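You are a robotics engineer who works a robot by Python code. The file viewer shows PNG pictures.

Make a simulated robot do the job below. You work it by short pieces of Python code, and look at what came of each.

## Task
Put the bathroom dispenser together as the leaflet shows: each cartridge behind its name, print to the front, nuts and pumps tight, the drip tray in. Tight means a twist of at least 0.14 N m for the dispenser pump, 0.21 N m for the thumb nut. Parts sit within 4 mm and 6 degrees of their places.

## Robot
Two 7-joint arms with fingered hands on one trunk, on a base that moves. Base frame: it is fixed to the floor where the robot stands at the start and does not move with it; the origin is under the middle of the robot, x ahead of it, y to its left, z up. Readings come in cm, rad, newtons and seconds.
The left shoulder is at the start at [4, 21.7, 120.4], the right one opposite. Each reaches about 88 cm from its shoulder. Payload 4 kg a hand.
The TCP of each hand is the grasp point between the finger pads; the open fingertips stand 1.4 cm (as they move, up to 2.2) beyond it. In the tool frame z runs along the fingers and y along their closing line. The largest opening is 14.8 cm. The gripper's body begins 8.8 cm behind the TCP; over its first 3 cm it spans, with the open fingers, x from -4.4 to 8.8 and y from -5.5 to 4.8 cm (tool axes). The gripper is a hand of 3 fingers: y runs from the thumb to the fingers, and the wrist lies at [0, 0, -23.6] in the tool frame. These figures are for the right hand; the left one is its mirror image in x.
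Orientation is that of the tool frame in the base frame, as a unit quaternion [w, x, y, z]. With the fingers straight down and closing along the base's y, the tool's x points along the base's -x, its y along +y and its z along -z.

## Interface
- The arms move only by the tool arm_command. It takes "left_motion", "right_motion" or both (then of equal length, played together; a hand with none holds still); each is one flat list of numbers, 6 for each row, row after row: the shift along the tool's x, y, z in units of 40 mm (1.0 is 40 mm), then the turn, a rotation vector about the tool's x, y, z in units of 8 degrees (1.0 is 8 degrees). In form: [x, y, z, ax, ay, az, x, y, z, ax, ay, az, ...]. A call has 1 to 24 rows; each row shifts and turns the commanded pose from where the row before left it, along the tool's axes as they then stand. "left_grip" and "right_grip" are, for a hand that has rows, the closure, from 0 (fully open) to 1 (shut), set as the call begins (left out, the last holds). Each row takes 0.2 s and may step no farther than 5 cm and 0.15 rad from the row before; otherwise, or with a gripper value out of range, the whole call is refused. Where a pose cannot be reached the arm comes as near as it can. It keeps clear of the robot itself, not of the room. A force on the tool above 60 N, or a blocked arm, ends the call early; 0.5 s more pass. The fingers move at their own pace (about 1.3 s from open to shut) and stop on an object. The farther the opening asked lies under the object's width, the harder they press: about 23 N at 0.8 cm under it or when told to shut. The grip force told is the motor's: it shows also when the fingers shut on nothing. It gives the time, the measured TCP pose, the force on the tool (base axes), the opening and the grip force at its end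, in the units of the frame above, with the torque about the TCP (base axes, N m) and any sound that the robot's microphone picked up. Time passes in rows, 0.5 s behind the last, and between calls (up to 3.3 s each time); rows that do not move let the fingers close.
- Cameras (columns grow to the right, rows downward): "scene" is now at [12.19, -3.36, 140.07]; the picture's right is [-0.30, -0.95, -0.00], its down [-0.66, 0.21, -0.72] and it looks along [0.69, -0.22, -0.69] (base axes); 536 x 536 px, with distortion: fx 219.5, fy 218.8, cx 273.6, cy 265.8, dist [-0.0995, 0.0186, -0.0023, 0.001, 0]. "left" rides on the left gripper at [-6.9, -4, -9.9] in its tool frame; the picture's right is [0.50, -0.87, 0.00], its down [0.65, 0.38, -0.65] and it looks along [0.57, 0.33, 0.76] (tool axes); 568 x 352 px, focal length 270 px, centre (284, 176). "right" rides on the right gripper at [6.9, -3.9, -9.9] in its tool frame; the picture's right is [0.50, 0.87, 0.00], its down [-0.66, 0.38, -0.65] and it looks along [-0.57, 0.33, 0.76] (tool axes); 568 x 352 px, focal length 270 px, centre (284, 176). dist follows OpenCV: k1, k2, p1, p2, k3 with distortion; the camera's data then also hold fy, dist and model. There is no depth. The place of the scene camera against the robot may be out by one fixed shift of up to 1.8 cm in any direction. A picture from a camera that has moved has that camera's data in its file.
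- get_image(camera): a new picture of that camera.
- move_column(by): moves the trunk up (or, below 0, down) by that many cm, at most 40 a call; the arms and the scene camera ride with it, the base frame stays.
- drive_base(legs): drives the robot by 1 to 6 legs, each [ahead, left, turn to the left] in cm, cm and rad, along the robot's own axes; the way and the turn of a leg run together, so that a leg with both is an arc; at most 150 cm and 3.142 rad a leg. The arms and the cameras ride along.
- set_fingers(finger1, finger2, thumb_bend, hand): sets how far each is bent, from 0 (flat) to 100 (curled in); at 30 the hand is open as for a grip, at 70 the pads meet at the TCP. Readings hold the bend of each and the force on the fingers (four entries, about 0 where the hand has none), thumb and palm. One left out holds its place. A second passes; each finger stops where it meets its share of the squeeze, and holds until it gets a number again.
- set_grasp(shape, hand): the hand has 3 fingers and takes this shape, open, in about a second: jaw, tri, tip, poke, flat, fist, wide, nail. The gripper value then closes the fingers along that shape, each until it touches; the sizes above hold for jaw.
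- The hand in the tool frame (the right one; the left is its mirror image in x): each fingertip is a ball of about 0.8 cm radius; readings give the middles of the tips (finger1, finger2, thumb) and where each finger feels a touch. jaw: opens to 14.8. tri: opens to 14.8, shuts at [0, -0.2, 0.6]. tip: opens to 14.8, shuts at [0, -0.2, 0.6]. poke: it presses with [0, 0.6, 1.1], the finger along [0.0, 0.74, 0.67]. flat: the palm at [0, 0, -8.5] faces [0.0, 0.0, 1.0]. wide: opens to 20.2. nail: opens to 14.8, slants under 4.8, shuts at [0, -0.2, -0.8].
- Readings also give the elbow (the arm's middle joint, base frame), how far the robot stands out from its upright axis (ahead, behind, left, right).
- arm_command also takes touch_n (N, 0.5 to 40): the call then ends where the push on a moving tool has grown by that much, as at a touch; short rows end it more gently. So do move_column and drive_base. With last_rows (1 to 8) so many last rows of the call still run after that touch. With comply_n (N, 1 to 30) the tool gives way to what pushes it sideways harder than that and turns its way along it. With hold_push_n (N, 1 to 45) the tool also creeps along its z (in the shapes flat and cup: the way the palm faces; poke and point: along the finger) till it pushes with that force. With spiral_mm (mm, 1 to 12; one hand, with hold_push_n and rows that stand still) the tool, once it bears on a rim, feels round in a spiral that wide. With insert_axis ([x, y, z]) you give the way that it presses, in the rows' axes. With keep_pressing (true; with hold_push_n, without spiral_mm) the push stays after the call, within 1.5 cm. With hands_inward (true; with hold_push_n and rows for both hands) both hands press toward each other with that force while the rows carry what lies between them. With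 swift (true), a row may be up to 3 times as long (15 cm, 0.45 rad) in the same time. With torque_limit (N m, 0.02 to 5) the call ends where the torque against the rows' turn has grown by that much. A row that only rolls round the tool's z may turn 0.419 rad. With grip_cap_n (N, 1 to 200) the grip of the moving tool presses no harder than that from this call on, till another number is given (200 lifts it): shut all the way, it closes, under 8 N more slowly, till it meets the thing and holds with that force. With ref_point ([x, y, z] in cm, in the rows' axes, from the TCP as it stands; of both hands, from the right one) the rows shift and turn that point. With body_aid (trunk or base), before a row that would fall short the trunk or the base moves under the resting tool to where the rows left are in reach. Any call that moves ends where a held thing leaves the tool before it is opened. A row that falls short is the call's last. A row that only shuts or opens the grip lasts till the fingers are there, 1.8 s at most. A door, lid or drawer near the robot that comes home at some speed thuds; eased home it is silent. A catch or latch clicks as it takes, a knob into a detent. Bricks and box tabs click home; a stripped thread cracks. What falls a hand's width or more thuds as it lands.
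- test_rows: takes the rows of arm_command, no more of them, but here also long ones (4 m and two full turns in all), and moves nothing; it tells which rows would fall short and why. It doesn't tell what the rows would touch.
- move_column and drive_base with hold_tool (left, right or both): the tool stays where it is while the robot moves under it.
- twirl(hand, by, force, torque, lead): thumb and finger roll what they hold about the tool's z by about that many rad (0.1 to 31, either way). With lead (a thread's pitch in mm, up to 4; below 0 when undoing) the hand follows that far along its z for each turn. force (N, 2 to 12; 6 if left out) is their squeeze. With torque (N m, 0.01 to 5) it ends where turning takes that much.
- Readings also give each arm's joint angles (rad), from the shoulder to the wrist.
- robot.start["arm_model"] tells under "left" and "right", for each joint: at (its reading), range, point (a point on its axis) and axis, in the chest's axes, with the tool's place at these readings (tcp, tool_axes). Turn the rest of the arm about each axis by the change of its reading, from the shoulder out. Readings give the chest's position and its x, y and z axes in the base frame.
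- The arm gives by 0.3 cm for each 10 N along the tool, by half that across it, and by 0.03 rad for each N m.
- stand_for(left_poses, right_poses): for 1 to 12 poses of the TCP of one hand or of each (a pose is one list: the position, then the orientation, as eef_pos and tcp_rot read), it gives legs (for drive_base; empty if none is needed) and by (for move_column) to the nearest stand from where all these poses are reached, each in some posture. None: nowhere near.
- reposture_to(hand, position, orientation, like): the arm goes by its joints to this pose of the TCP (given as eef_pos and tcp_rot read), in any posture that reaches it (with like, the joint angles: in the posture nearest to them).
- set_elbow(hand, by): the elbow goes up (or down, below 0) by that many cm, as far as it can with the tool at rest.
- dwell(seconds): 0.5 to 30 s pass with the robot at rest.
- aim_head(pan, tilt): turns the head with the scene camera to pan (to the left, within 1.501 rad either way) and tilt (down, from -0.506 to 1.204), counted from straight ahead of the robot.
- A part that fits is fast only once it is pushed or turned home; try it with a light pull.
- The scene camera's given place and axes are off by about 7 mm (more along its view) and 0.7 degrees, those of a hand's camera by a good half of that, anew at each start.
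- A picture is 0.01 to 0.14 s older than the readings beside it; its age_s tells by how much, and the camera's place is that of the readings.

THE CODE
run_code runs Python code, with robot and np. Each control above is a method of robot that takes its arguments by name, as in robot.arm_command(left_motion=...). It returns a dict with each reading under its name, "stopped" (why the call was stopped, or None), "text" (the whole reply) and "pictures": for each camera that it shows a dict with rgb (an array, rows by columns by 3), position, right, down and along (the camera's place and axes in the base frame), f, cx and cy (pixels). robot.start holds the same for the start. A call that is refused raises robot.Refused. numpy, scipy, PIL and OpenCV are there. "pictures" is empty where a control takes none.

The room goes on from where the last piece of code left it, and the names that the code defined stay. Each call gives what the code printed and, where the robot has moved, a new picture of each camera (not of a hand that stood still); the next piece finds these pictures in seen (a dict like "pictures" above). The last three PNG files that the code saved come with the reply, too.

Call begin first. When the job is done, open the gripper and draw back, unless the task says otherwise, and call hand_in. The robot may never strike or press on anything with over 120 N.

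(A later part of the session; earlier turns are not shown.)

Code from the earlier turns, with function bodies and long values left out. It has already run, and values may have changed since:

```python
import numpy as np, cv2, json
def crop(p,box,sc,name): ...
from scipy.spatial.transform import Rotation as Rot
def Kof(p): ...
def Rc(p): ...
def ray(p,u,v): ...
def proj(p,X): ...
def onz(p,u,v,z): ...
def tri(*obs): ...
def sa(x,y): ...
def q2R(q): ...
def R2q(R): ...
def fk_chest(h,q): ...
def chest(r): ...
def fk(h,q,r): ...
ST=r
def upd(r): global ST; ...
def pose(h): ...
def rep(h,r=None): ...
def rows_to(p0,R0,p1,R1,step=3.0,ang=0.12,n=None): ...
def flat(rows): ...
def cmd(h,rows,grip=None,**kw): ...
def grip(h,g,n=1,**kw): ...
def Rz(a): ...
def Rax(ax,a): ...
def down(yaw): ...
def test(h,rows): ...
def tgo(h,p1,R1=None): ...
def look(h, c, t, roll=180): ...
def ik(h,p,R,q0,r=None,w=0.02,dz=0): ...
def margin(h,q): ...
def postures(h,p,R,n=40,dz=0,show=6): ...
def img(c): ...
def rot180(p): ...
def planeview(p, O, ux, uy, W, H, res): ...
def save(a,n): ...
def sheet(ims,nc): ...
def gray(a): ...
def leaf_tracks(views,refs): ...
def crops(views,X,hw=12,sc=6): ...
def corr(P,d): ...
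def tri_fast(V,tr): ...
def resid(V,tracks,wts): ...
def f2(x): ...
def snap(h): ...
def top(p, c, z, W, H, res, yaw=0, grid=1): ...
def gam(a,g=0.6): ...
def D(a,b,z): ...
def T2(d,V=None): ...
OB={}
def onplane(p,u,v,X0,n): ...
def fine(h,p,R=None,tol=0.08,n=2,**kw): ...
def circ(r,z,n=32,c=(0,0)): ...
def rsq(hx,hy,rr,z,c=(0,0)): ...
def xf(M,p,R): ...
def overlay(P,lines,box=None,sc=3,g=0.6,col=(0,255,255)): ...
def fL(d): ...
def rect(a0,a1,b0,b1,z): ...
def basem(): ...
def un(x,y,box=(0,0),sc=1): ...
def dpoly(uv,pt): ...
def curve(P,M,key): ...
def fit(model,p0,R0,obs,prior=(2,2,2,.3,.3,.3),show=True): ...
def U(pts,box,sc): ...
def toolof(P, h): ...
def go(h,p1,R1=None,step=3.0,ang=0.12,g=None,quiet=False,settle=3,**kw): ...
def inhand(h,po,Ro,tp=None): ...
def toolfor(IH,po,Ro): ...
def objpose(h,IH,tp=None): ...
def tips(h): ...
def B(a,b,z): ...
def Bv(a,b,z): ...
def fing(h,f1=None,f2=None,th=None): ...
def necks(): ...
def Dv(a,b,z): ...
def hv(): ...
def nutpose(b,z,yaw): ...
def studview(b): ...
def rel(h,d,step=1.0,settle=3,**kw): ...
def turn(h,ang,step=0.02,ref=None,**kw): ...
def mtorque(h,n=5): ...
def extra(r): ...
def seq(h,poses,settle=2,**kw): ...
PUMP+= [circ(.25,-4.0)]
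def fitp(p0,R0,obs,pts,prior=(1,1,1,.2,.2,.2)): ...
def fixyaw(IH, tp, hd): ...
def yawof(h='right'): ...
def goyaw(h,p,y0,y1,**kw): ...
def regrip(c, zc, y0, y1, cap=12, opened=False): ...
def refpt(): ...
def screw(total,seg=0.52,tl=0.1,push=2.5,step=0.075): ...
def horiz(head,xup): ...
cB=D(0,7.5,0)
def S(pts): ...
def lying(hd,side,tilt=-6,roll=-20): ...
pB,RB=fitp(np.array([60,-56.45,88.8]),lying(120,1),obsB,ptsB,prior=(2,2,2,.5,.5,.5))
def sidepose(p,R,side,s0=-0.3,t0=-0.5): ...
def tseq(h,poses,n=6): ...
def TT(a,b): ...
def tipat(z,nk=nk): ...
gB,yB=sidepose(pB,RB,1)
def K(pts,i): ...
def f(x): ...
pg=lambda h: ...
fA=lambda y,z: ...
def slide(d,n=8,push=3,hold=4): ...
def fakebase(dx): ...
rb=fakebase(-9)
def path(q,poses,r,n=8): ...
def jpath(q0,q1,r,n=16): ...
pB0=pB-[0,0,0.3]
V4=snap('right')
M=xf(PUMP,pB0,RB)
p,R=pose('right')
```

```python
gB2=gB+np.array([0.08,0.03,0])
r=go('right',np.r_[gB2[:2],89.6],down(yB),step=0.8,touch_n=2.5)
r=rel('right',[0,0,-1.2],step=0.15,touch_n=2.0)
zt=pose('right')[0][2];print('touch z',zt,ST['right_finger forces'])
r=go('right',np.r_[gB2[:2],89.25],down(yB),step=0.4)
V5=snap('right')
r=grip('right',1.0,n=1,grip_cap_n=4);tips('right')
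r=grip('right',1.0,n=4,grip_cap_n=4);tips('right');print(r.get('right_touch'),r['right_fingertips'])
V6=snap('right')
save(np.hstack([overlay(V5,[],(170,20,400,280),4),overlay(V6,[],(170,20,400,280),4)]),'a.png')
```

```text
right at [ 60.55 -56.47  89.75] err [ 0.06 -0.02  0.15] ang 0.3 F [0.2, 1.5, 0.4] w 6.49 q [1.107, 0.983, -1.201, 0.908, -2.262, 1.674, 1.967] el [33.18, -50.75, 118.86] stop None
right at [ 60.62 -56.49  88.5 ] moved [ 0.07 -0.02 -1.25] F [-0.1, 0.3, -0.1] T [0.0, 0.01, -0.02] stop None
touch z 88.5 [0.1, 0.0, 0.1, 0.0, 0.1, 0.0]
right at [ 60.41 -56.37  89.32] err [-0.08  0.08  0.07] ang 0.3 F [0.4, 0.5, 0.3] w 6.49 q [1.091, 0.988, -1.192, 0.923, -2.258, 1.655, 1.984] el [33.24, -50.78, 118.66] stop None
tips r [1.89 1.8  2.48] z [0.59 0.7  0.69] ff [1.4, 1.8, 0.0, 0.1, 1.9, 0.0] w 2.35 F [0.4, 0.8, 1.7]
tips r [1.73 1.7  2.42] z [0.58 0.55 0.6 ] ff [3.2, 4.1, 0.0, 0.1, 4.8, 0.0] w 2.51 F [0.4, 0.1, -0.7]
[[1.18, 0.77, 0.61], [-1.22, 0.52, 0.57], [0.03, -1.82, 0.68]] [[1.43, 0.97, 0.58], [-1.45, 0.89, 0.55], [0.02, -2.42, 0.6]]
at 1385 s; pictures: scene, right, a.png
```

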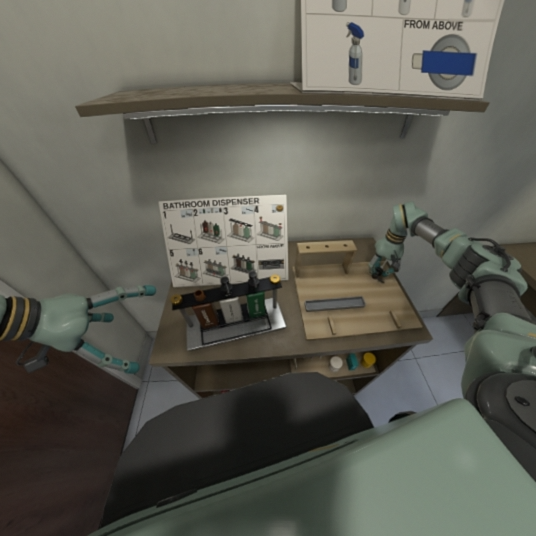

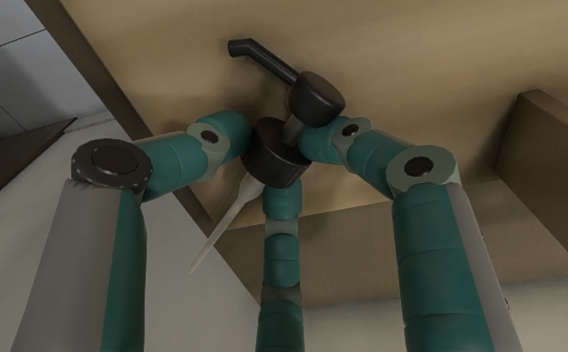

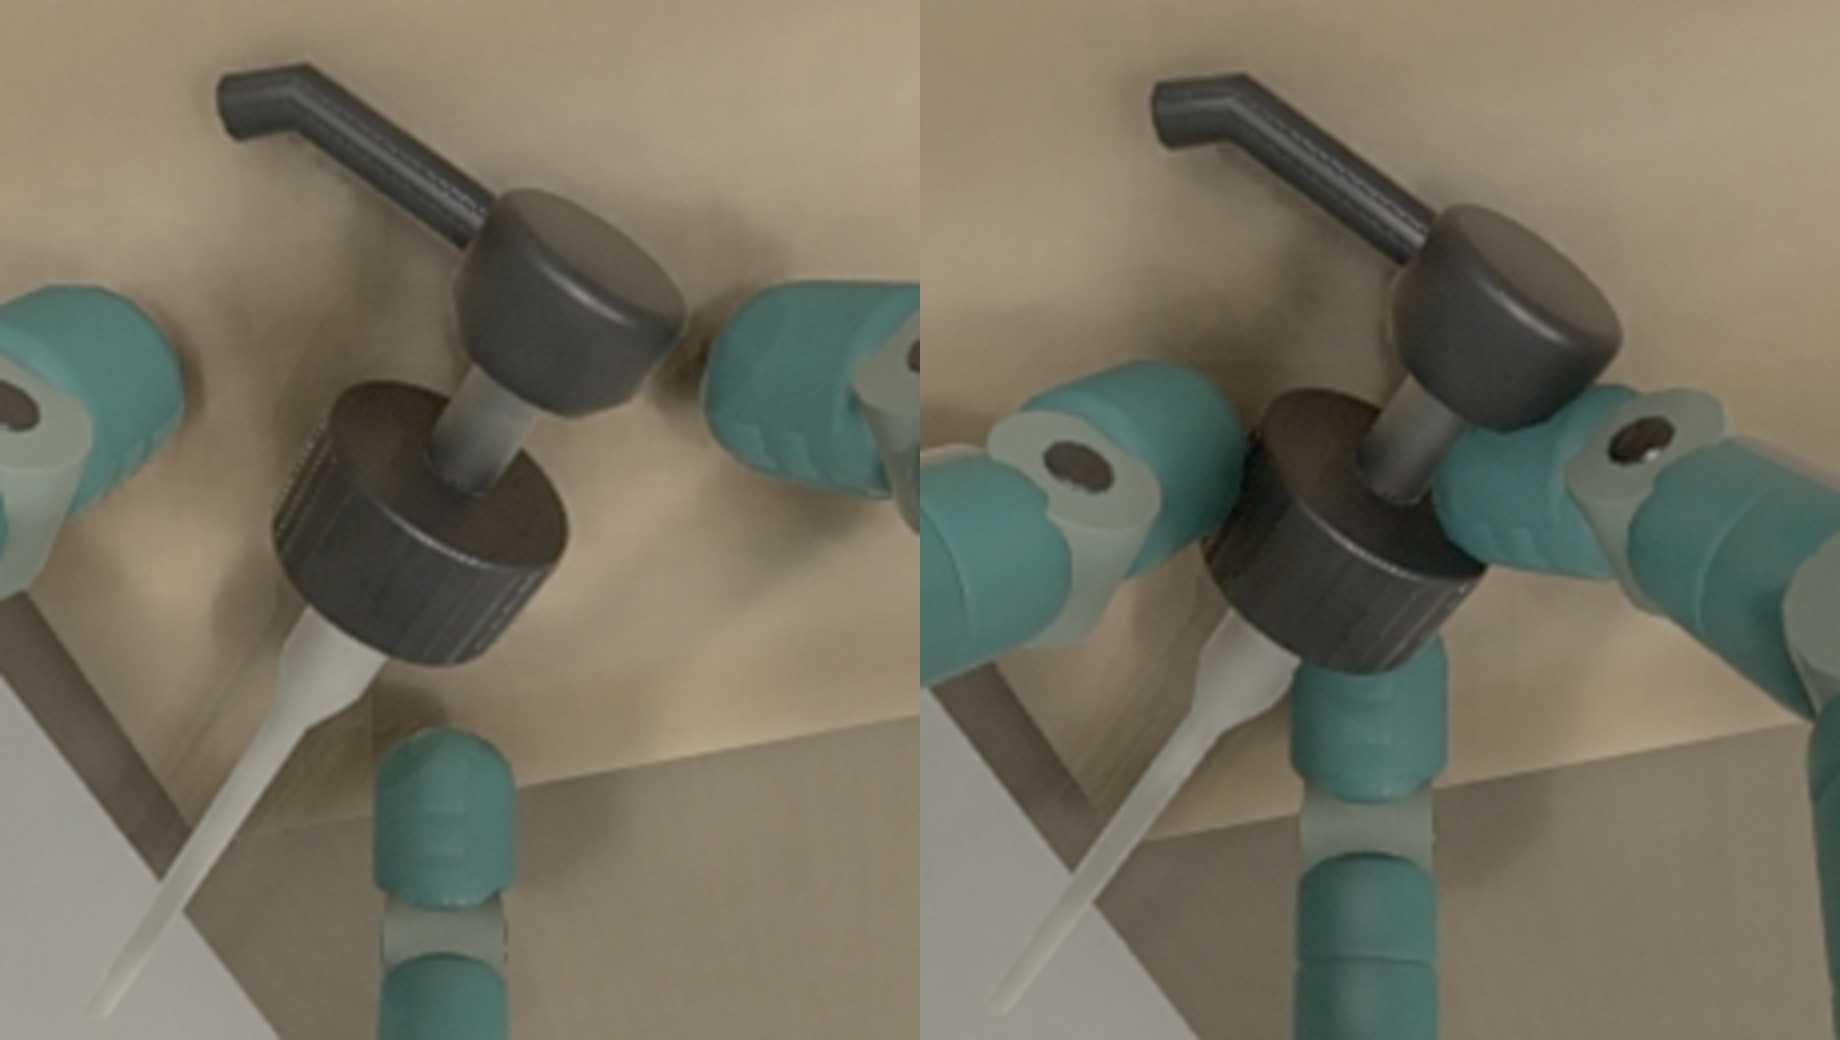

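```python
r=grip('right',1.0,n=4,grip_cap_n=7);tips('right')
r=rel('right',[0,0,2.5],step=0.5);tips('right')
r=go('right',[58,-55,104],step=1.5,quiet=True)
r=go('right',[54,-40,110],step=2,quiet=True);tips('right')
r=upd(robot.drive_base(legs=[[-9,0,0]]));print(r['robot x, y, heading'],r['stopped'],pose('right')[0],pose('left')[0]);extra(r)
r=goyaw('right',[45,-38,112],yB,240,ang=0.1);tips('right');print(ST['right_joint angles'],ST['right_elbow'])
V7=snap('right')
save(np.hstack([overlay(V6,[],(170,20,400,280),4),overlay(V7,[],(170,20,400,280),4)]),'a.png')
q0=np.array(ST['right_joint angles'])
for pe,hd in (([55,-6,123],22),([56,-4,124],20),([54,-2,124],22),([56,-10,124],28)):
    q1=ik('right',pe,horiz(hd,True),[1.4,0.5,-1.7,2.2,0.2,-1.7,-2.4])
    if q1 is None: print(pe,'none');continue
    dev,P,T=jpath(q0,q1,ST,n=8);print(pe,q1,'dev',dev,'elbow',fk('right',q1,ST)[2][3]);print(np.c_[P,T].round(0))
```

```text
tips r [1.75 1.7  2.42] z [0.54 0.55 0.6 ] ff [6.0, 6.1, 0.0, 0.0, 7.4, 0.1] w 2.47 F [0.7, -0.4, -1.1]
right at [ 60.38 -56.2   91.78] moved [-0.06  0.17  2.48] F [0.1, 0.1, -0.7] T [-0.01, 0.02, 0.02] stop None
tips r [1.75 1.64 2.42] z [0.54 0.65 0.6 ] ff [6.0, 5.8, 0.0, 0.0, 7.6, 0.1] w 2.48 F [0.1, 0.1, -0.7]
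tips r [1.69 1.59 2.42] z [0.62 0.63 0.6 ] ff [6.0, 6.2, 0.0, 0.0, 7.6, 0.0] w 2.45 F [0.6, 0.5, 0.3]
[-0.39, 0.17, 0.0] None [ 45.2  -39.93 109.9 ] [ 38.47  18.8  110.38]
tips r [1.68 1.69 2.42] z [0.53 0.67 0.6 ] ff [7.2, 6.8, 0.1, 0.0, 8.2, 0.0] w 2.47 F [-0.3, 0.7, -0.5]
[1.972, 1.119, -1.866, 1.819, -2.016, 1.941, -2.576] [21.09, -53.14, 134.66]
[55, -6, 123] [ 1.56  0.69 -1.76  2.38  0.28 -1.57 -2.54] dev 8.615239199482893 elbow [ 33.72 -42.47 127.03]
[[ 45. -38. 112.  38. -49. 112.]
 [ 47. -28. 111.  45. -40. 108.]
 [ 48. -17. 113.  48. -28. 106.]
 [ 48.  -8. 117.  49. -16. 107.]
 [ 48.  -2. 122.  50.  -6. 110.]
 [ 50.   0. 126.  51.  -1. 114.]
 [ 52.  -0. 128.  54.   0. 115.]
 [ 55.  -3. 126.  55.  -2. 113.]
 [ 55.  -6. 123.  55.  -6. 110.]]
[56, -4, 124] [ 1.55  0.61 -1.7   2.33  0.37 -1.66 -2.54] dev 8.716128487516919 elbow [ 35.42 -39.8  126.99]
[[ 45. -38. 112.  38. -49. 112.]
 [ 48. -27. 112.  45. -39. 108.]
 [ 48. -16. 114.  49. -26. 106.]
 [ 48.  -7. 119.  50. -14. 108.]
 [ 49.  -1. 124.  51.  -4. 112.]
 [ 51.   2. 128.  53.   1. 116.]
 [ 54.   1. 129.  55.   2. 117.]
 [ 56.  -1. 127.  56.   0. 115.]
 [ 56.  -4. 124.  56.  -4. 111.]]
[54, -2, 124] [ 1.53  0.56 -1.69  2.38  0.4  -1.73 -2.54] dev 8.189048019307034 elbow [ 36.17 -38.38 126.35]
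[[ 45. -38. 112.  38. -49. 112.]
 [ 48. -27. 112.  45. -39. 108.]
 [ 48. -15. 114.  49. -25. 106.]
 [ 48.  -5. 119.  50. -12. 108.]
 [ 48.   1. 125.  50.  -2. 112.]
 [ 50.   3. 129.  51.   3. 116.]
 [ 52.   3. 130.  53.   4. 117.]
 [ 54.   1. 127.  55.   2. 115.]
 [ 54.  -2. 124.  54.  -2. 111.]]
[56, -10, 124] [ 1.67  0.88 -1.86  2.34  0.08 -1.15 -2.58] dev 9.014057417089608 elbow [ 29.21 -47.72 129.85]
[[ 45. -38. 112.  38. -49. 112.]
 [ 47. -30. 111.  43. -42. 108.]
 [ 47. -21. 112.  47. -32. 106.]
 [ 48. -13. 116.  48. -22. 106.]
 [ 48.  -8. 120.  49. -13. 108.]
 [ 50.  -5. 124.  51.  -8. 111.]
 [ 52.  -5. 126.  53.  -6. 113.]
 [ 54.  -7. 126.  55.  -7. 113.]
 [ 56. -10. 124.  56. -10. 111.]]
at 1407 s; pictures: scene, right, left, a.png
```

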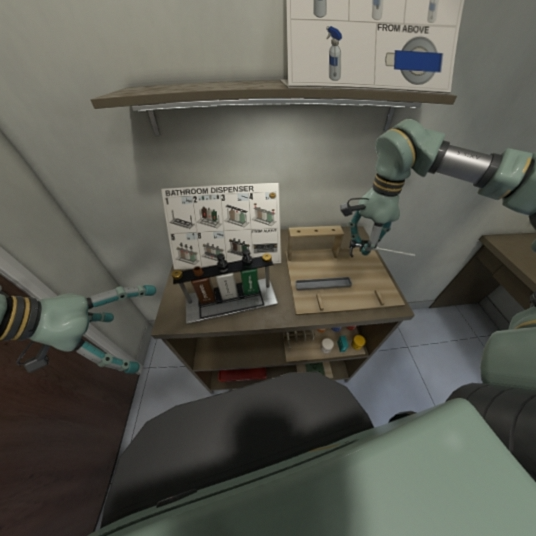

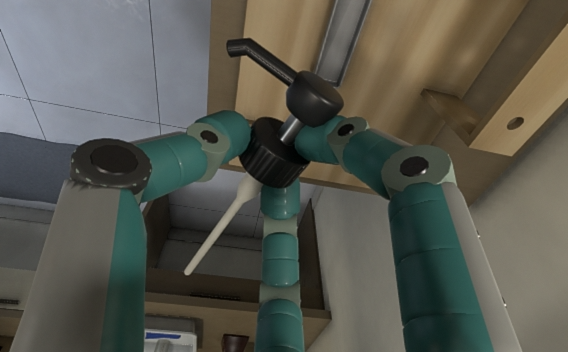

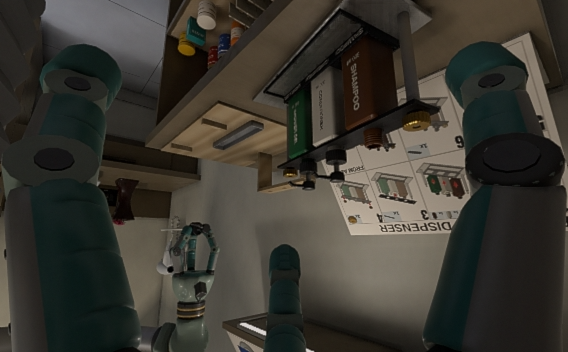

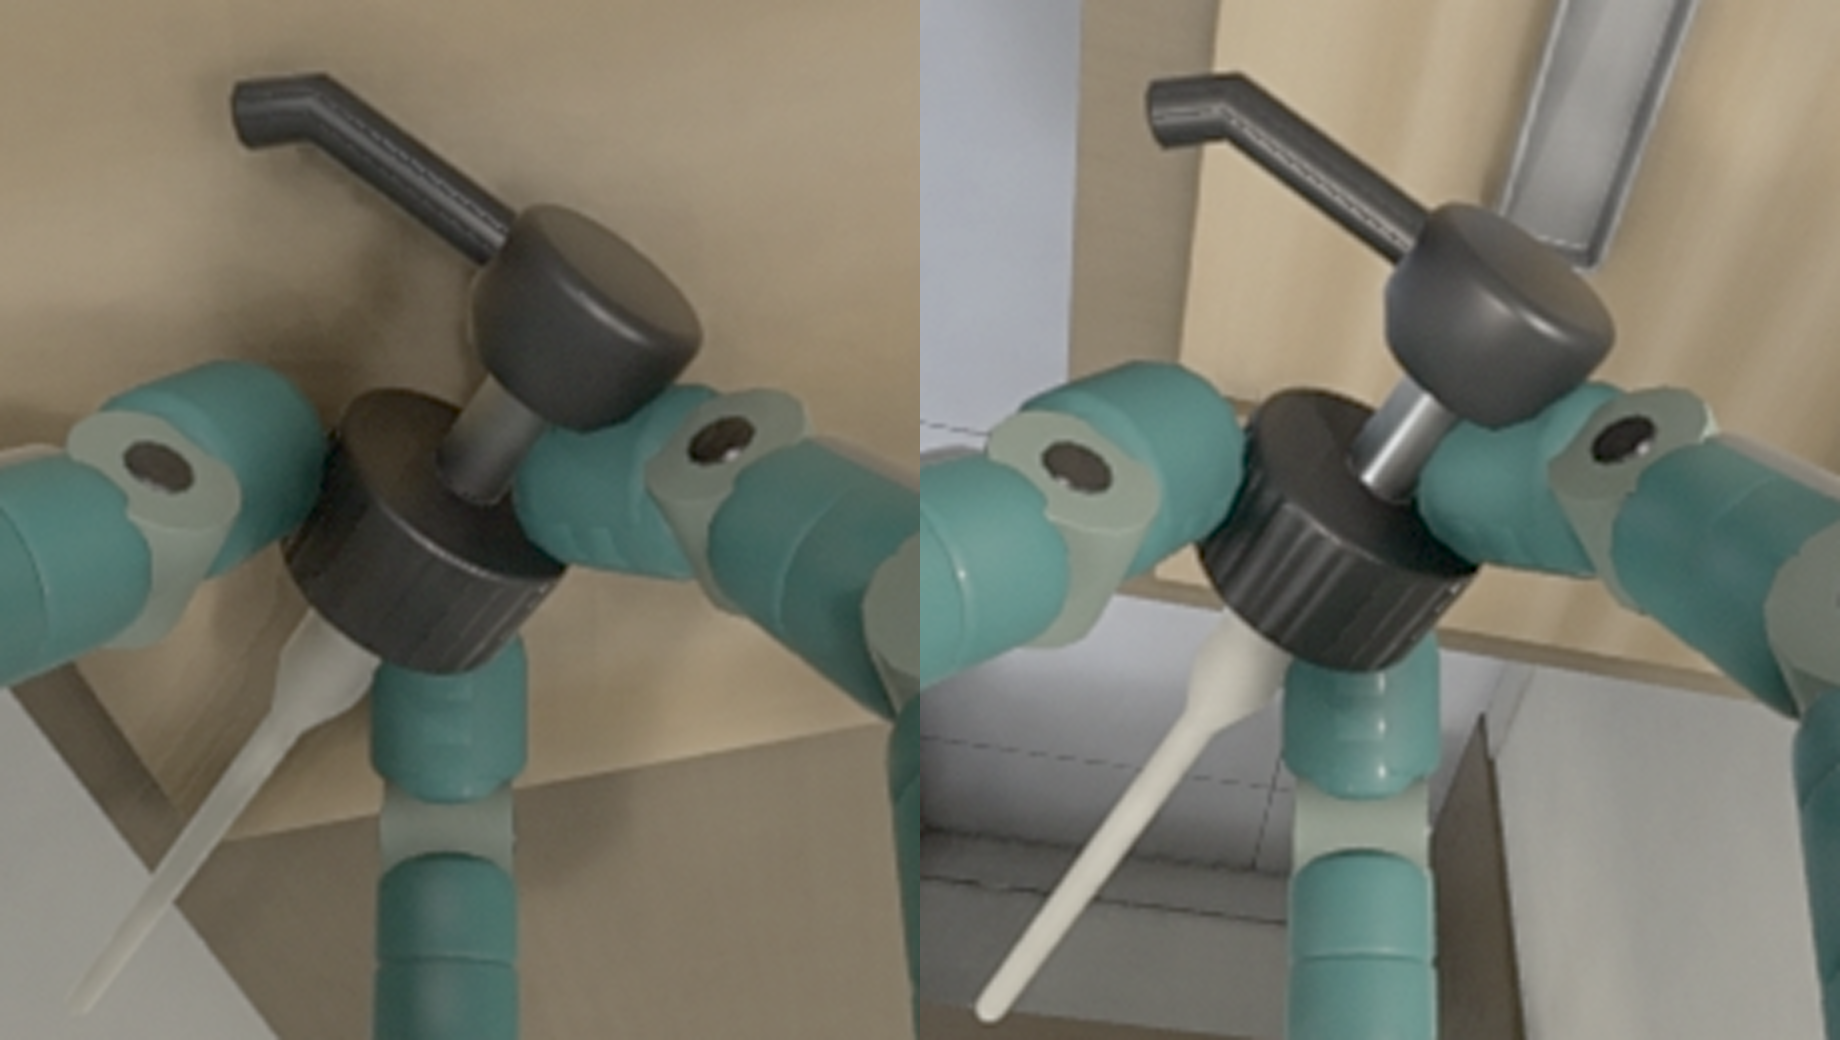

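```python
r=go('right',[45,-38,116],quiet=True)
q0=np.array(ST['right_joint angles']);pe=[55,-5,125];RE=horiz(22,True)
q1=ik('right',pe,RE,[1.55,0.65,-1.75,2.35,0.3,-1.6,-2.5]);dev,P,T=jpath(q0,q1,ST,n=8);print(q1,dev,T[:,2].min())
try:
    r=upd(robot.reposture_to(hand='right',position=pe,orientation=[float(x) for x in R2q(RE)],like=[float(x) for x in q1]));rep('right');print(r['right_joint angles'],r['right_elbow']);extra(r);tips('right')
    tseq('right',[(np.r_[cB[:2],119],horiz(20,True)),(np.r_[cB[:2],104.5],horiz(20,True))],n=10)
except robot.Refused as e: print('refused',e)
```

```text
[ 1.61  0.66 -1.74  2.38  0.36 -1.6  -2.54] 9.305504505856335 109.48098605515649
right t 1414.9 pos [54.96, -4.94, 124.8] q [-0.136, 0.695, 0.136, 0.693] F [0.3, 0.2, -0.2] T [0.04, 0.0, 0.0] w 2.49 gf 6.7 ff [5.9, 7.3, 0.0, 0.0, 8.1, 0.0] stop: None
[1.602, 0.66, -1.717, 2.396, 0.382, -1.618, -2.552] [34.28, -41.68, 128.38]
tips r [1.68 1.63 2.31] z [0.53 0.56 0.6 ] ff [5.9, 7.3, 0.0, 0.0, 8.1, 0.0] w 2.49 F [0.3, 0.2, -0.2]
every row is in reach
right fingertips at the last pose, as now bent (base frame): [[59.2, 5.4, 106.2], [59.2, 5.4, 103.3], [58.2, 8.4, 104.7]]
at 1415 s; pictures: scene, right
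```

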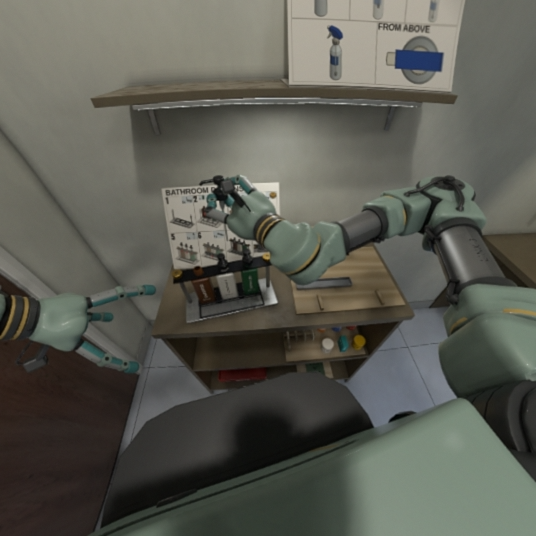

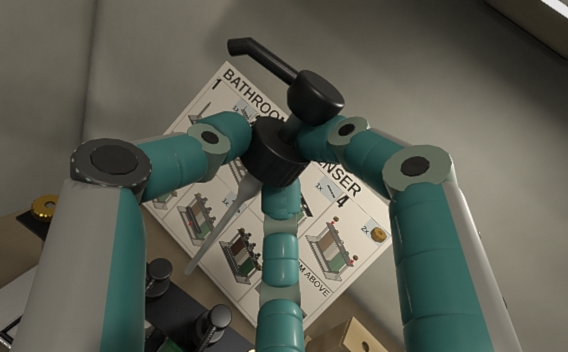

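```python
pLd,RLd=look('left',D(-7,38,114),D(0,7.5,107),180);print(pLd);tgo('left',pLd,RLd)
q=ik('left',pLd,RLd,ST['left_joint angles']);print(q,fk('left',q,ST)[2][3:].round(0))
```

```text
[ 54.5   24.83 110.76]
every row is in reach
left fingertips at the last pose, as now bent (base frame): [[46.9, 26.2, 107.9], [55.9, 17.9, 115.2], [60.9, 29.1, 107.9]]
[ 1.35  0.95 -1.15  1.54 -1.74  1.63  0.79] [[ 27.  50. 124.]
 [ 36.  48. 125.]
 [ 52.  39. 130.]
 [ 52.  35. 125.]]
at 1415 s; pictures: scene
```

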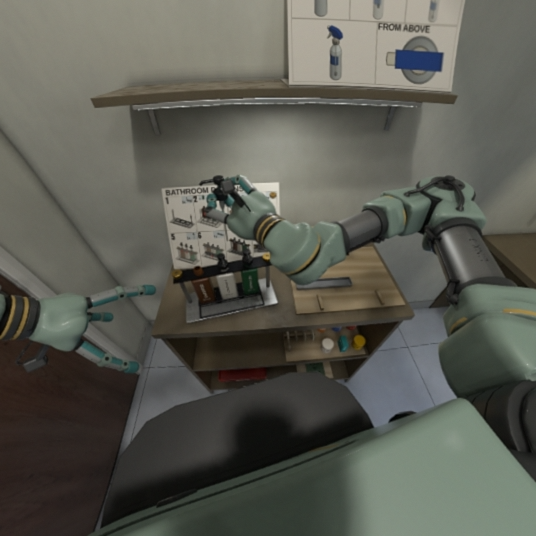

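```python
pLd,RLd=look('left',D(-7,39.5,114),D(0,7.5,107),180)
r=go('left',pLd,RLd)
RH=horiz(20,True)
r=go('right',np.r_[cB[:2],121]-RH@np.array([0,-0.1,0.5]),RH,step=2,ang=0.08,quiet=True)
r=go('right',np.r_[cB[:2],117.6]-RH@np.array([0,-0.1,0.5]),RH,step=1,ang=0.08);tips('right')
La=snap('right');Lb=snap('left')
ba=(130,190,240,340);bb=(230,100,340,250)
save(np.hstack([overlay(La,[],ba,7),overlay(Lb,[],bb,7)]),'a.png')
```

```text
left at [ 54.23  26.21 110.98] err [-0.2  -0.06  0.11] ang 0.2 F [0.1, -0.5, -0.3] w 14.78 q [1.311, 0.976, -1.112, 1.531, -1.737, 1.655, 0.728] el [25.79, 50.47, 124.28] stop None
right at [ 57.96   5.7  121.4 ] err [ 0.16 -0.07  0.4 ] ang 0.1 F [-0.2, -0.4, -0.3] w 2.49 q [1.459, 0.311, -1.703, 2.115, 0.356, -1.775, -2.501] el [39.06, -30.02, 124.5] stop None
right at [ 57.73   5.78 117.47] err [-0.07  0.01 -0.13] ang 0.2 F [0.1, -0.1, 0.4] w 2.49 q [1.393, 0.305, -1.761, 2.08, 0.255, -1.759, -2.471] el [38.54, -29.61, 122.18] stop None
tips r [1.68 1.78 2.31] z [0.53 0.6  0.6 ] ff [5.5, 6.2, 0.0, 0.1, 6.8, 0.1] w 2.49 F [0.1, -0.1, 0.4]
at 1421 s; pictures: scene, right, left, a.png
```

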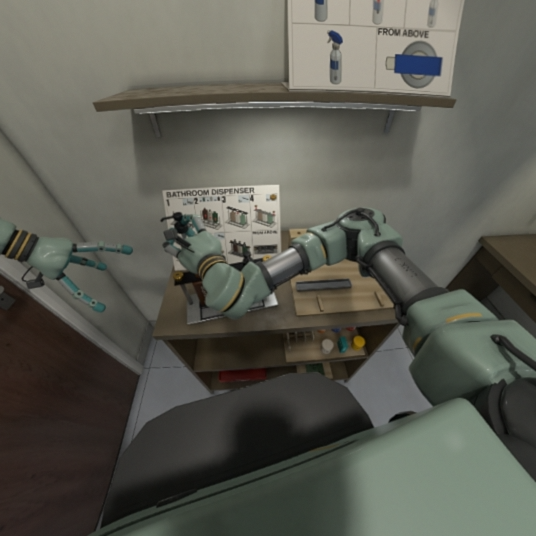

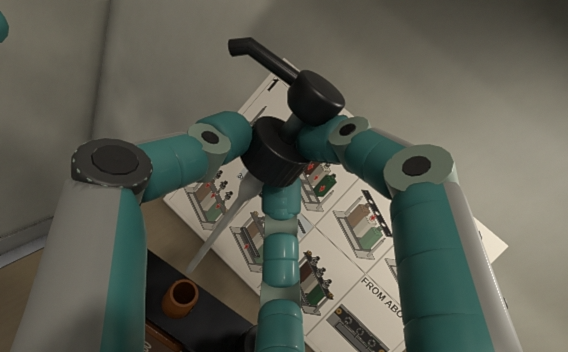

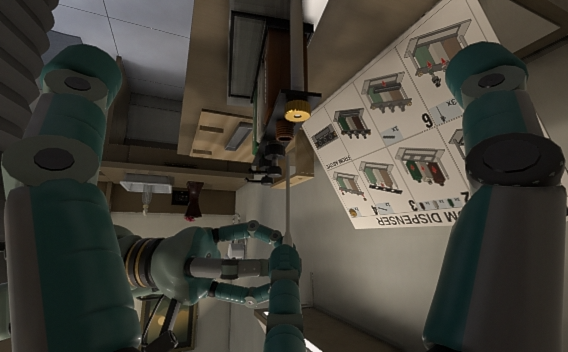

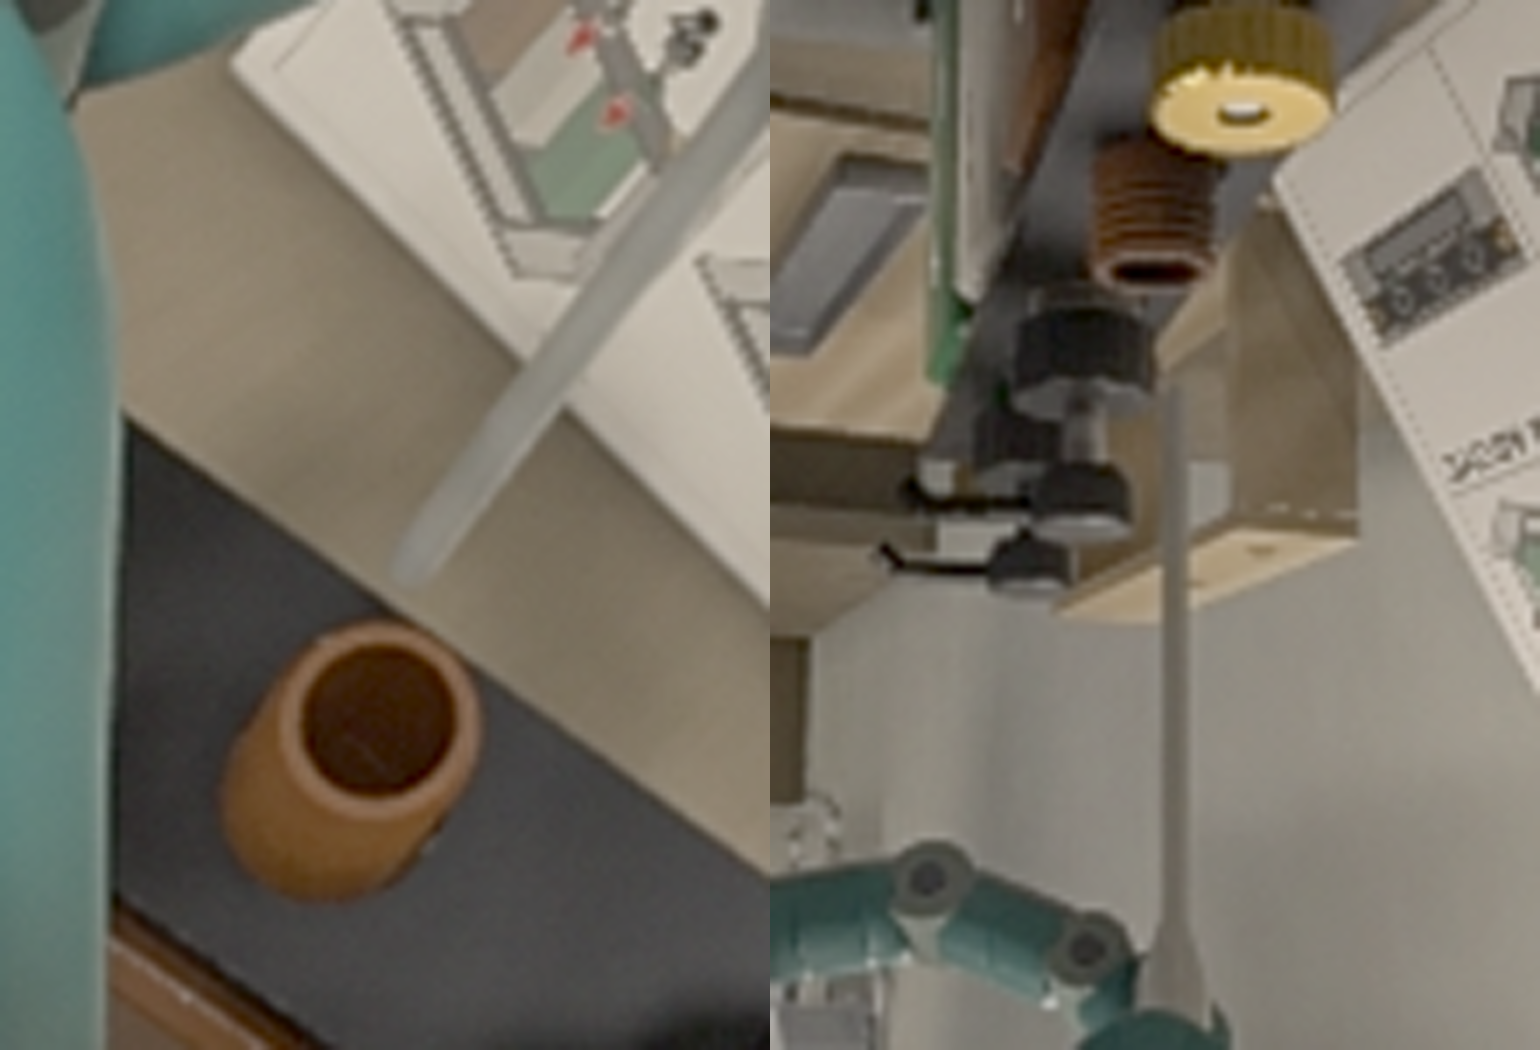

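```python
def TT(a,b): return tri((La,*un(*a,ba,7)),(Lb,*un(b[0]-770,b[1],bb,7)))
tip,e=TT((405,573),(1173,384));print('tip',tip,e)
nk,e=TT((379,719),(1155,270));print('neck',nk,e,'nominal',cB)
up,e=TT((740,110),(1176,850));print('upper',up,e,'lean',(up-tip)/(up-tip)[2])
# exact line from two planes
def plane(P,a,b):
    o,d1=ray(P,*a);o,d2=ray(P,*b);n=np.cross(d1,d2);return n/np.linalg.norm(n)
n1=plane(La,un(412,565,ba,7),un(740,110,ba,7));n2=plane(Lb,un(1173-770,400,bb,7),un(1176-770,900,bb,7));u=np.cross(n1,n2);u/=np.linalg.norm(u)*np.sign(u[2]);print('axis',u)
p,R=pose('right');IHt=R.T@(tip-p);IHu=R.T@u;print(IHt,IHu,IHt+12.85*IHu)
dR=Rot.align_vectors([[0,0,1.]],[u])[0].as_matrix();RH2=dR@R
def tipat(z,nk): return np.r_[nk[:2],z]-RH2@IHt
r=go('right',tipat(103.0,nk),RH2,step=0.5,touch_n=2)
La1=snap('right');Lb1=snap('left')
save(np.hstack([overlay(La1,[],ba,7),overlay(Lb1,[],bb,7)]),'a.png')
```

```text
tip [ 58.32   6.58 104.47] [0.03 0.03]
neck [ 58.11   5.9  102.08] [0.05 0.05] nominal [58.24  6.04  0.  ]
upper [ 58.44   6.4  112.74] [0.05 0.05] lean [ 0.01 -0.02  1.  ]
axis [ 0.01 -0.02  1.  ]
[-13.    -0.58   0.8 ] [1.   0.02 0.  ] [-0.15 -0.28  0.81]
right at [ 57.45   5.33 116.02] err [-0.   -0.04  0.01] ang 0.5 F [0.9, -0.7, -0.3] w 2.49 q [1.377, 0.314, -1.789, 2.08, 0.229, -1.759, -2.473] el [38.76, -30.13, 121.15] stop None
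at 1423 s; pictures: scene, right, a.png
```

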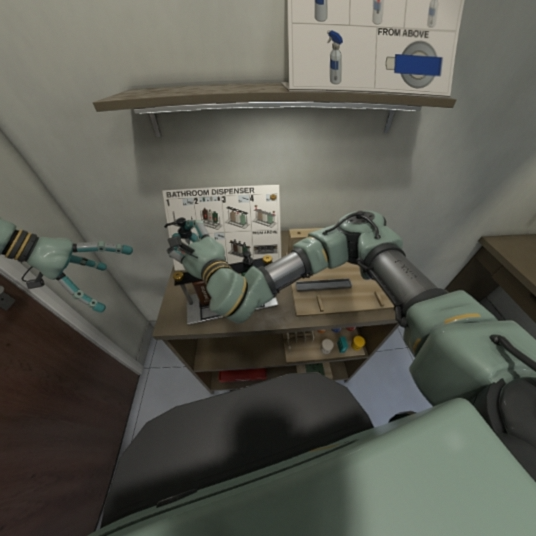

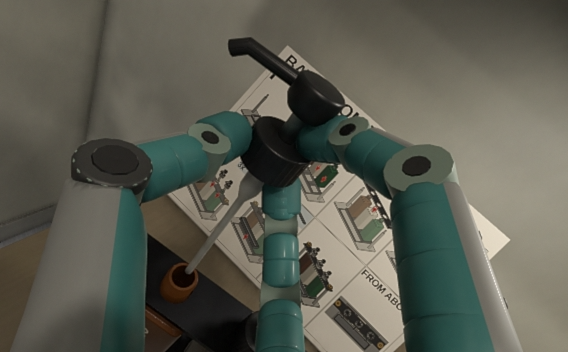

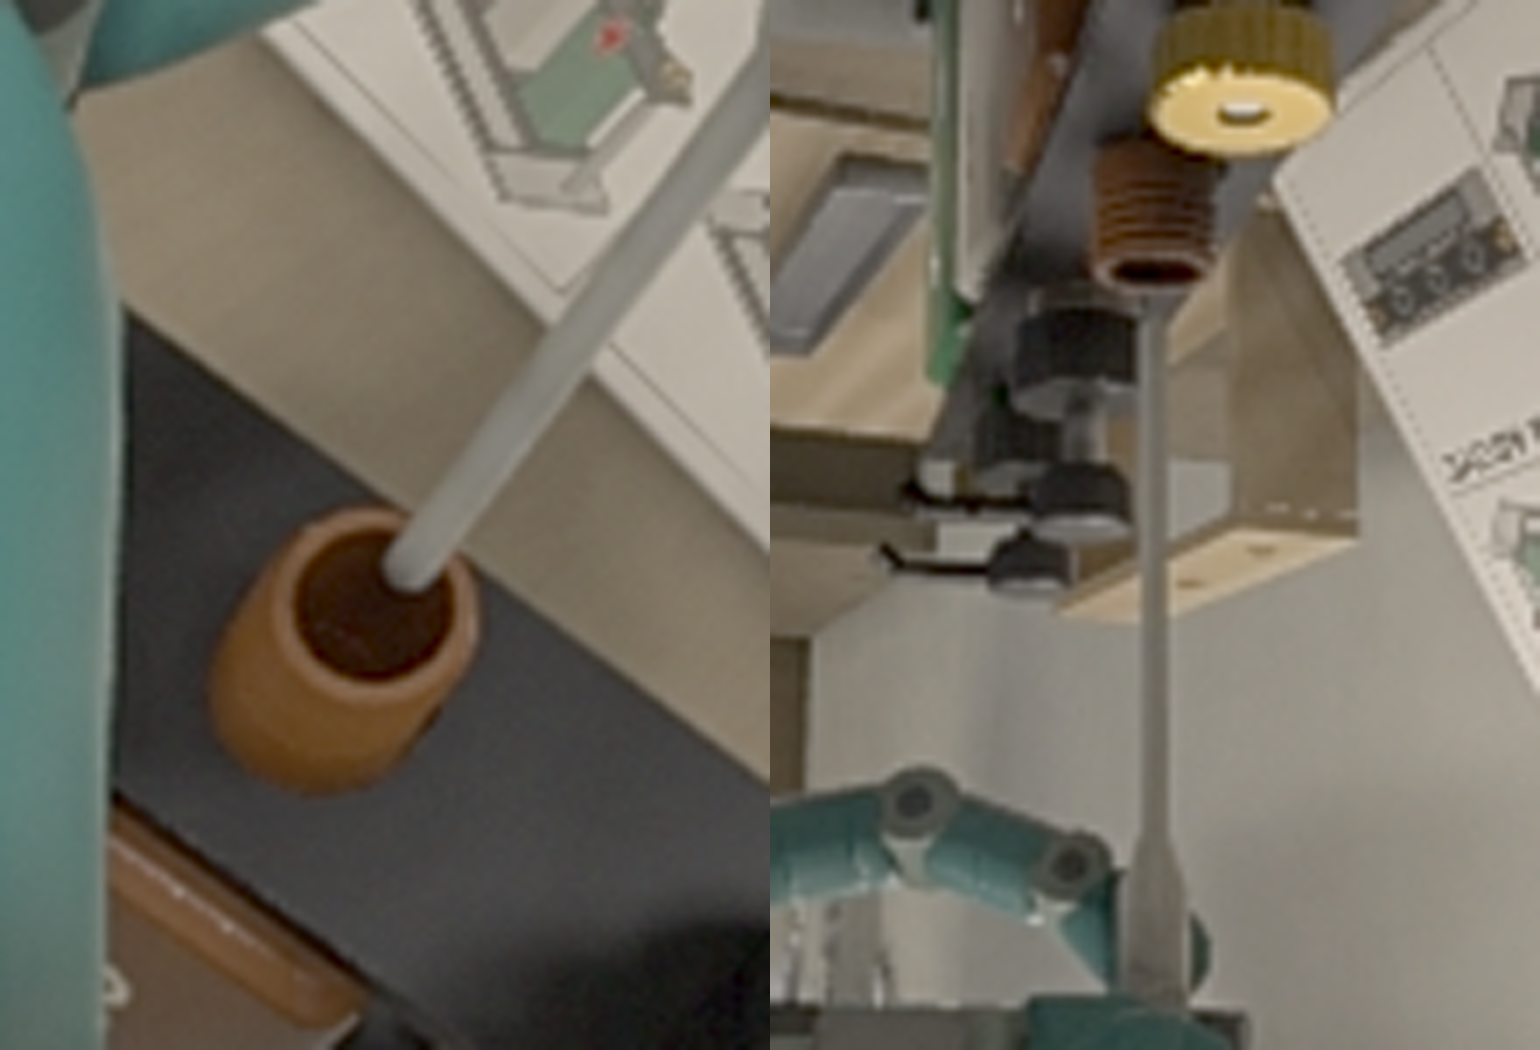

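```python
r=go('right',tipat(100.3,nk),RH2,step=0.4,touch_n=1.8)
if not r['stopped']: r=go('right',tipat(94.5,nk),RH2,step=0.6,touch_n=2.0)
La1=snap('right');Lb1=snap('left')
ba2=(190,120,360,350)
save(np.hstack([cv2.resize(overlay(La1,[],ba2,5),(776,1050)),overlay(Lb1,[],bb,7)]),'a.png');tips('right')
```

```text
right at [ 57.55   5.48 113.09] err [ 0.1   0.11 -0.22] ang 0.2 F [0.2, 0.3, 0.1] w 2.51 q [1.326, 0.305, -1.831, 2.037, 0.141, -1.744, -2.442] el [37.97, -29.92, 119.54] stop None
right at [ 57.37   5.16 107.58] err [-0.08 -0.21  0.07] ang 0.2 F [0.6, 0.6, -1.0] w 2.51 q [1.239, 0.295, -1.902, 1.941, 0.003, -1.705, -2.381] el [37.34, -29.58, 116.36] stop None
tips r [1.75 1.71 2.31] z [0.58 0.68 0.6 ] ff [5.2, 5.7, 0.0, 0.1, 6.0, 0.1] w 2.51 F [0.6, 0.6, -1.0]
at 1428 s; pictures: scene, right, a.png
```

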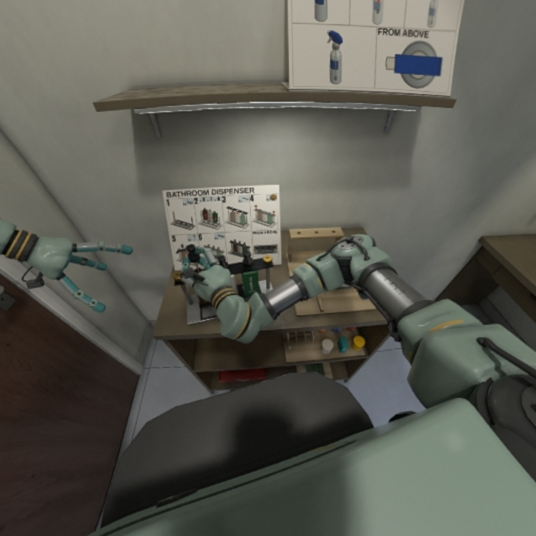

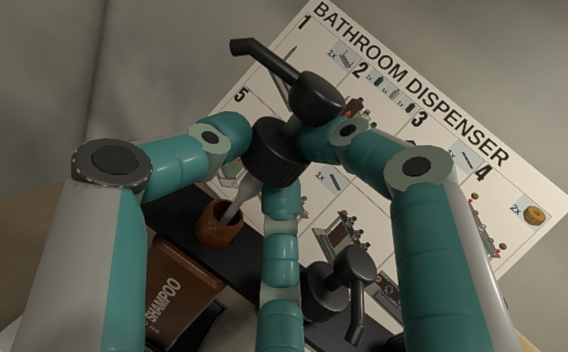

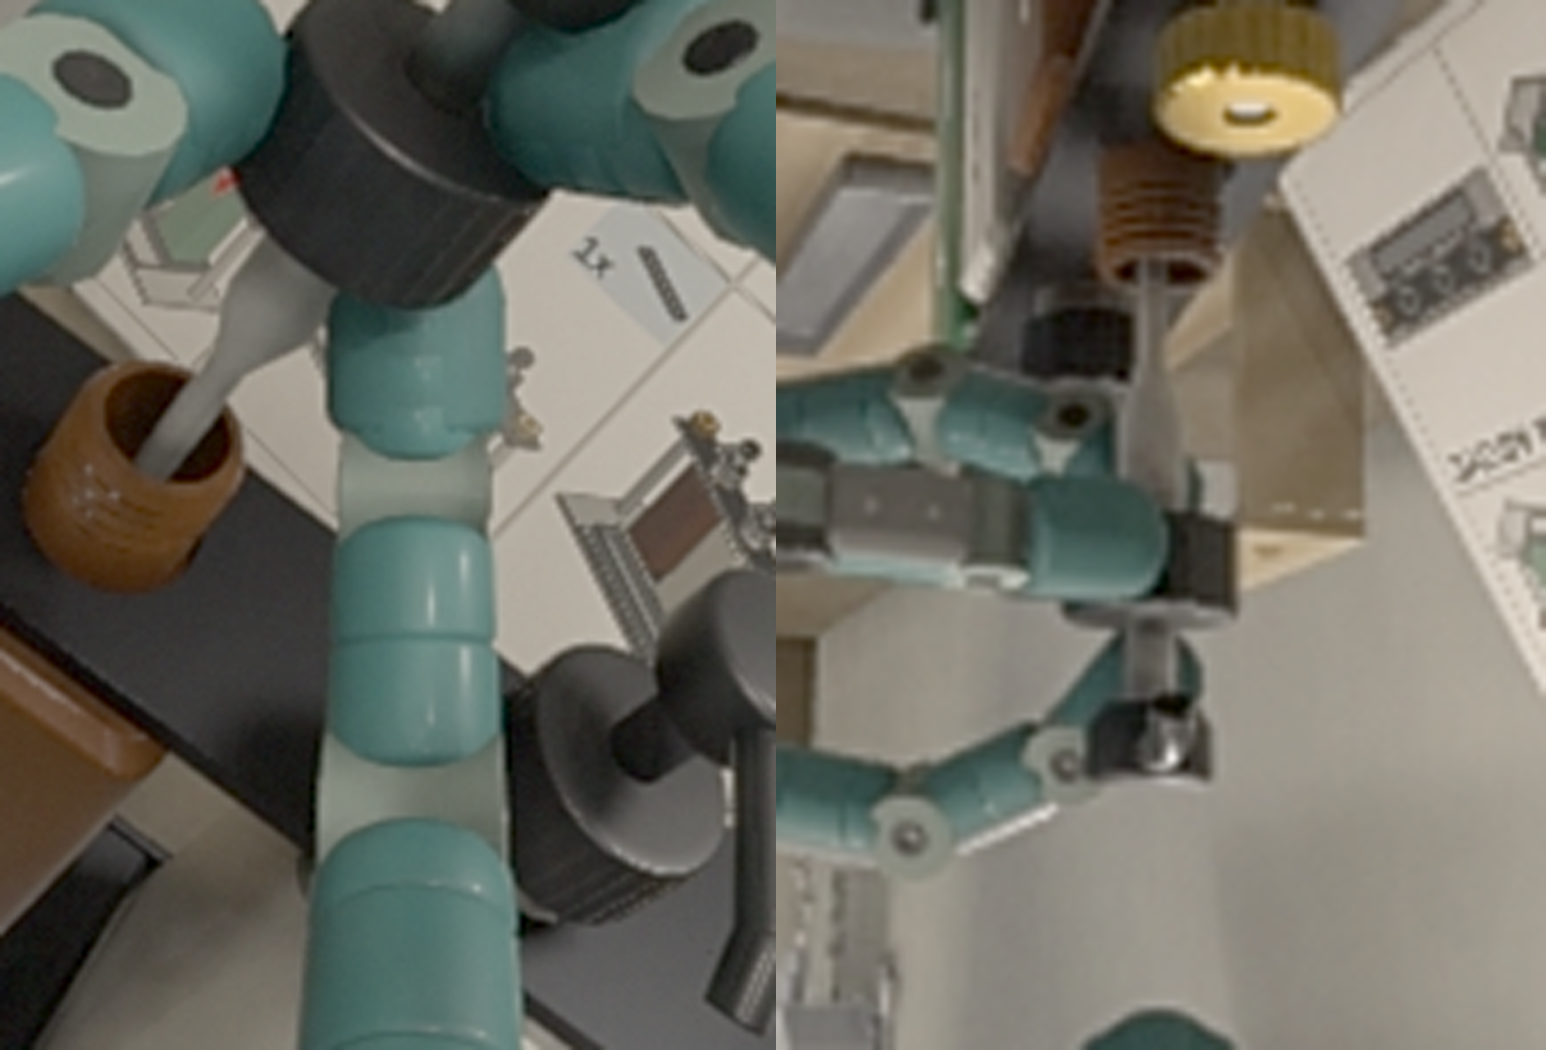

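```python
r=go('right',tipat(92.05,nk+[0.1,0.1,0]),RH2,step=0.3,touch_n=2.0);tips('right')
r=fing('right',f1=55,th=42)
r=fing('right',f1=55,th=42)
La0=snap('right')
R=pose('right')[1]
if ST['right_finger forces'][0]<0.6:
    r=rel('right',R@np.array([0,1.0,-1.2]),step=0.12,touch_n=3)
La1=snap('right');Lb1=snap('left')
ba2=(190,60,360,290)
save(np.hstack([cv2.resize(overlay(La0,[],ba2,5),(776,1050)),cv2.resize(overlay(La1,[],ba2,5),(776,1050)),overlay(Lb1,[],(250,100,320,250),7)]),'a.png');tips('right')
```

```text
right at [ 57.51   5.55 104.97] err [-0.04  0.08 -0.09] ang 0.4 F [0.1, -0.8, -0.4] w 2.46 q [1.203, 0.274, -1.93, 1.878, -0.042, -1.682, -2.358] el [36.97, -28.72, 114.94] stop None
tips r [1.75 1.65 2.31] z [0.58 0.64 0.6 ] ff [5.3, 6.1, 0.0, 0.0, 5.9, 0.1] w 2.46 F [0.1, -0.8, -0.4]
tips r [2.53 1.72 4.58] z [0.63 0.72 0.78] ff [0.0, 0.2, 0.1, 0.0, 0.0, 0.1] w 4.72 F [0.3, -0.8, -1.3]
   bend [61.0, 65.0, 53.0] touch None
tips r [3.59 1.65 5.99] z [0.59 0.72 0.56] ff [0.0, 0.2, 0.0, 0.1, 0.0, 0.0] w 6.83 F [-0.8, 0.2, -0.8]
   bend [55.0, 65.0, 43.0] touch None
right at [ 56.67   4.29 105.23] moved [-0.84 -1.26  0.25] F [0.2, 0.3, 0.4] T [0.0, -0.02, 0.02] stop None
tips r [3.59 1.65 5.99] z [0.59 0.72 0.56] ff [0.1, 0.0, 0.0, 0.1, 0.1, 0.0] w 6.83 F [0.2, 0.3, 0.4]
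at 1437 s; pictures: scene, right
```

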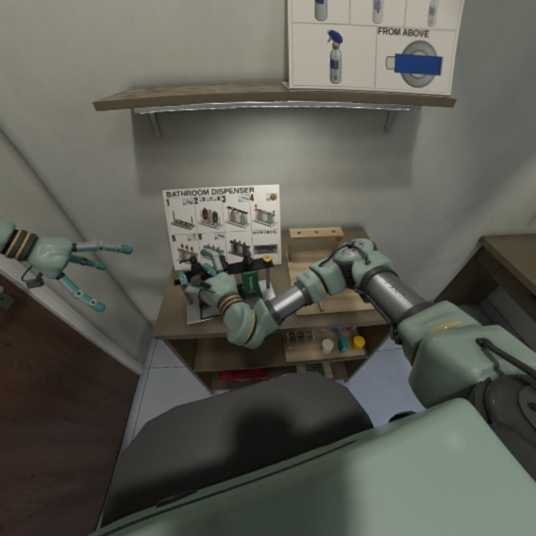

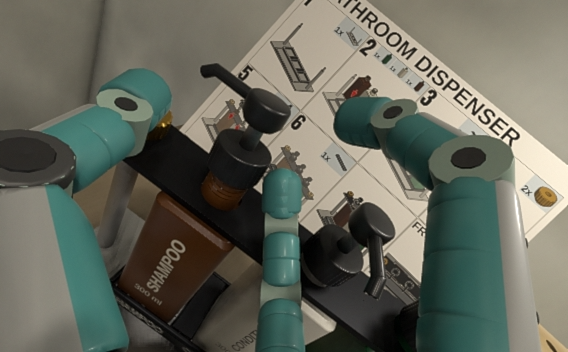

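```python
r=rel('right',R@np.array([0,-0.6,-3.0]),step=0.5,touch_n=3)
r=rel('right',[0,0,9],step=1.2,touch_n=4)
r=go('right',[55,-5,125],horiz(22,True),quiet=True)
grip('right',0.6,grip_cap_n=20)
q0=np.array(ST['right_joint angles']);pe=[45,-38,116];RE=down(240)
q1=ik('right',pe,RE,[1.972,1.119,-1.866,1.819,-2.016,1.941,-2.576]);dev,P,T=jpath(q0,q1,ST,n=8);print(q0,q1,dev,P.round(0))
try:
    r=upd(robot.reposture_to(hand='right',position=pe,orientation=[float(x) for x in R2q(RE)],like=[float(x) for x in q1]));rep('right');print(r['right_joint angles'],r['right_elbow']);extra(r)
except robot.Refused as e: print('refused',e)
```

```text
right at [ 53.73   3.77 105.1 ] moved [-2.94 -0.52 -0.13] F [-0.5, 0.9, 0.3] T [0.01, -0.01, -0.01] stop None
right at [ 53.65   3.67 114.1 ] moved [-0.08 -0.1   9.  ] F [-0.3, -0.8, 0.3] T [-0.03, -0.01, 0.01] stop None
[ 1.57  0.66 -1.72  2.4   0.36 -1.63 -2.55] [ 2.04  1.1  -1.87  1.78 -2.01  2.02 -2.64] 9.013004276634202 [[ 55.  -5. 125.]
 [ 54.  -1. 129.]
 [ 52.   1. 131.]
 [ 50.   1. 130.]
 [ 48.  -1. 126.]
 [ 48.  -7. 121.]
 [ 49. -17. 117.]
 [ 48. -28. 115.]
 [ 45. -38. 116.]]
right t 1452.8 pos [44.98, -38.0, 116.02] q [0.0, 0.866, 0.5, 0.0] F [0.1, -0.1, 0.7] T [-0.02, 0.01, -0.02] w 5.91 gf 0.1 ff [0.1, 0.1, 0.1, 0.0, 0.0, 0.0] stop: None
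[2.066, 1.1, -1.883, 1.796, -2.005, 2.025, -2.621] [21.02, -53.0, 136.72]
at 1453 s; pictures: scene, right
```

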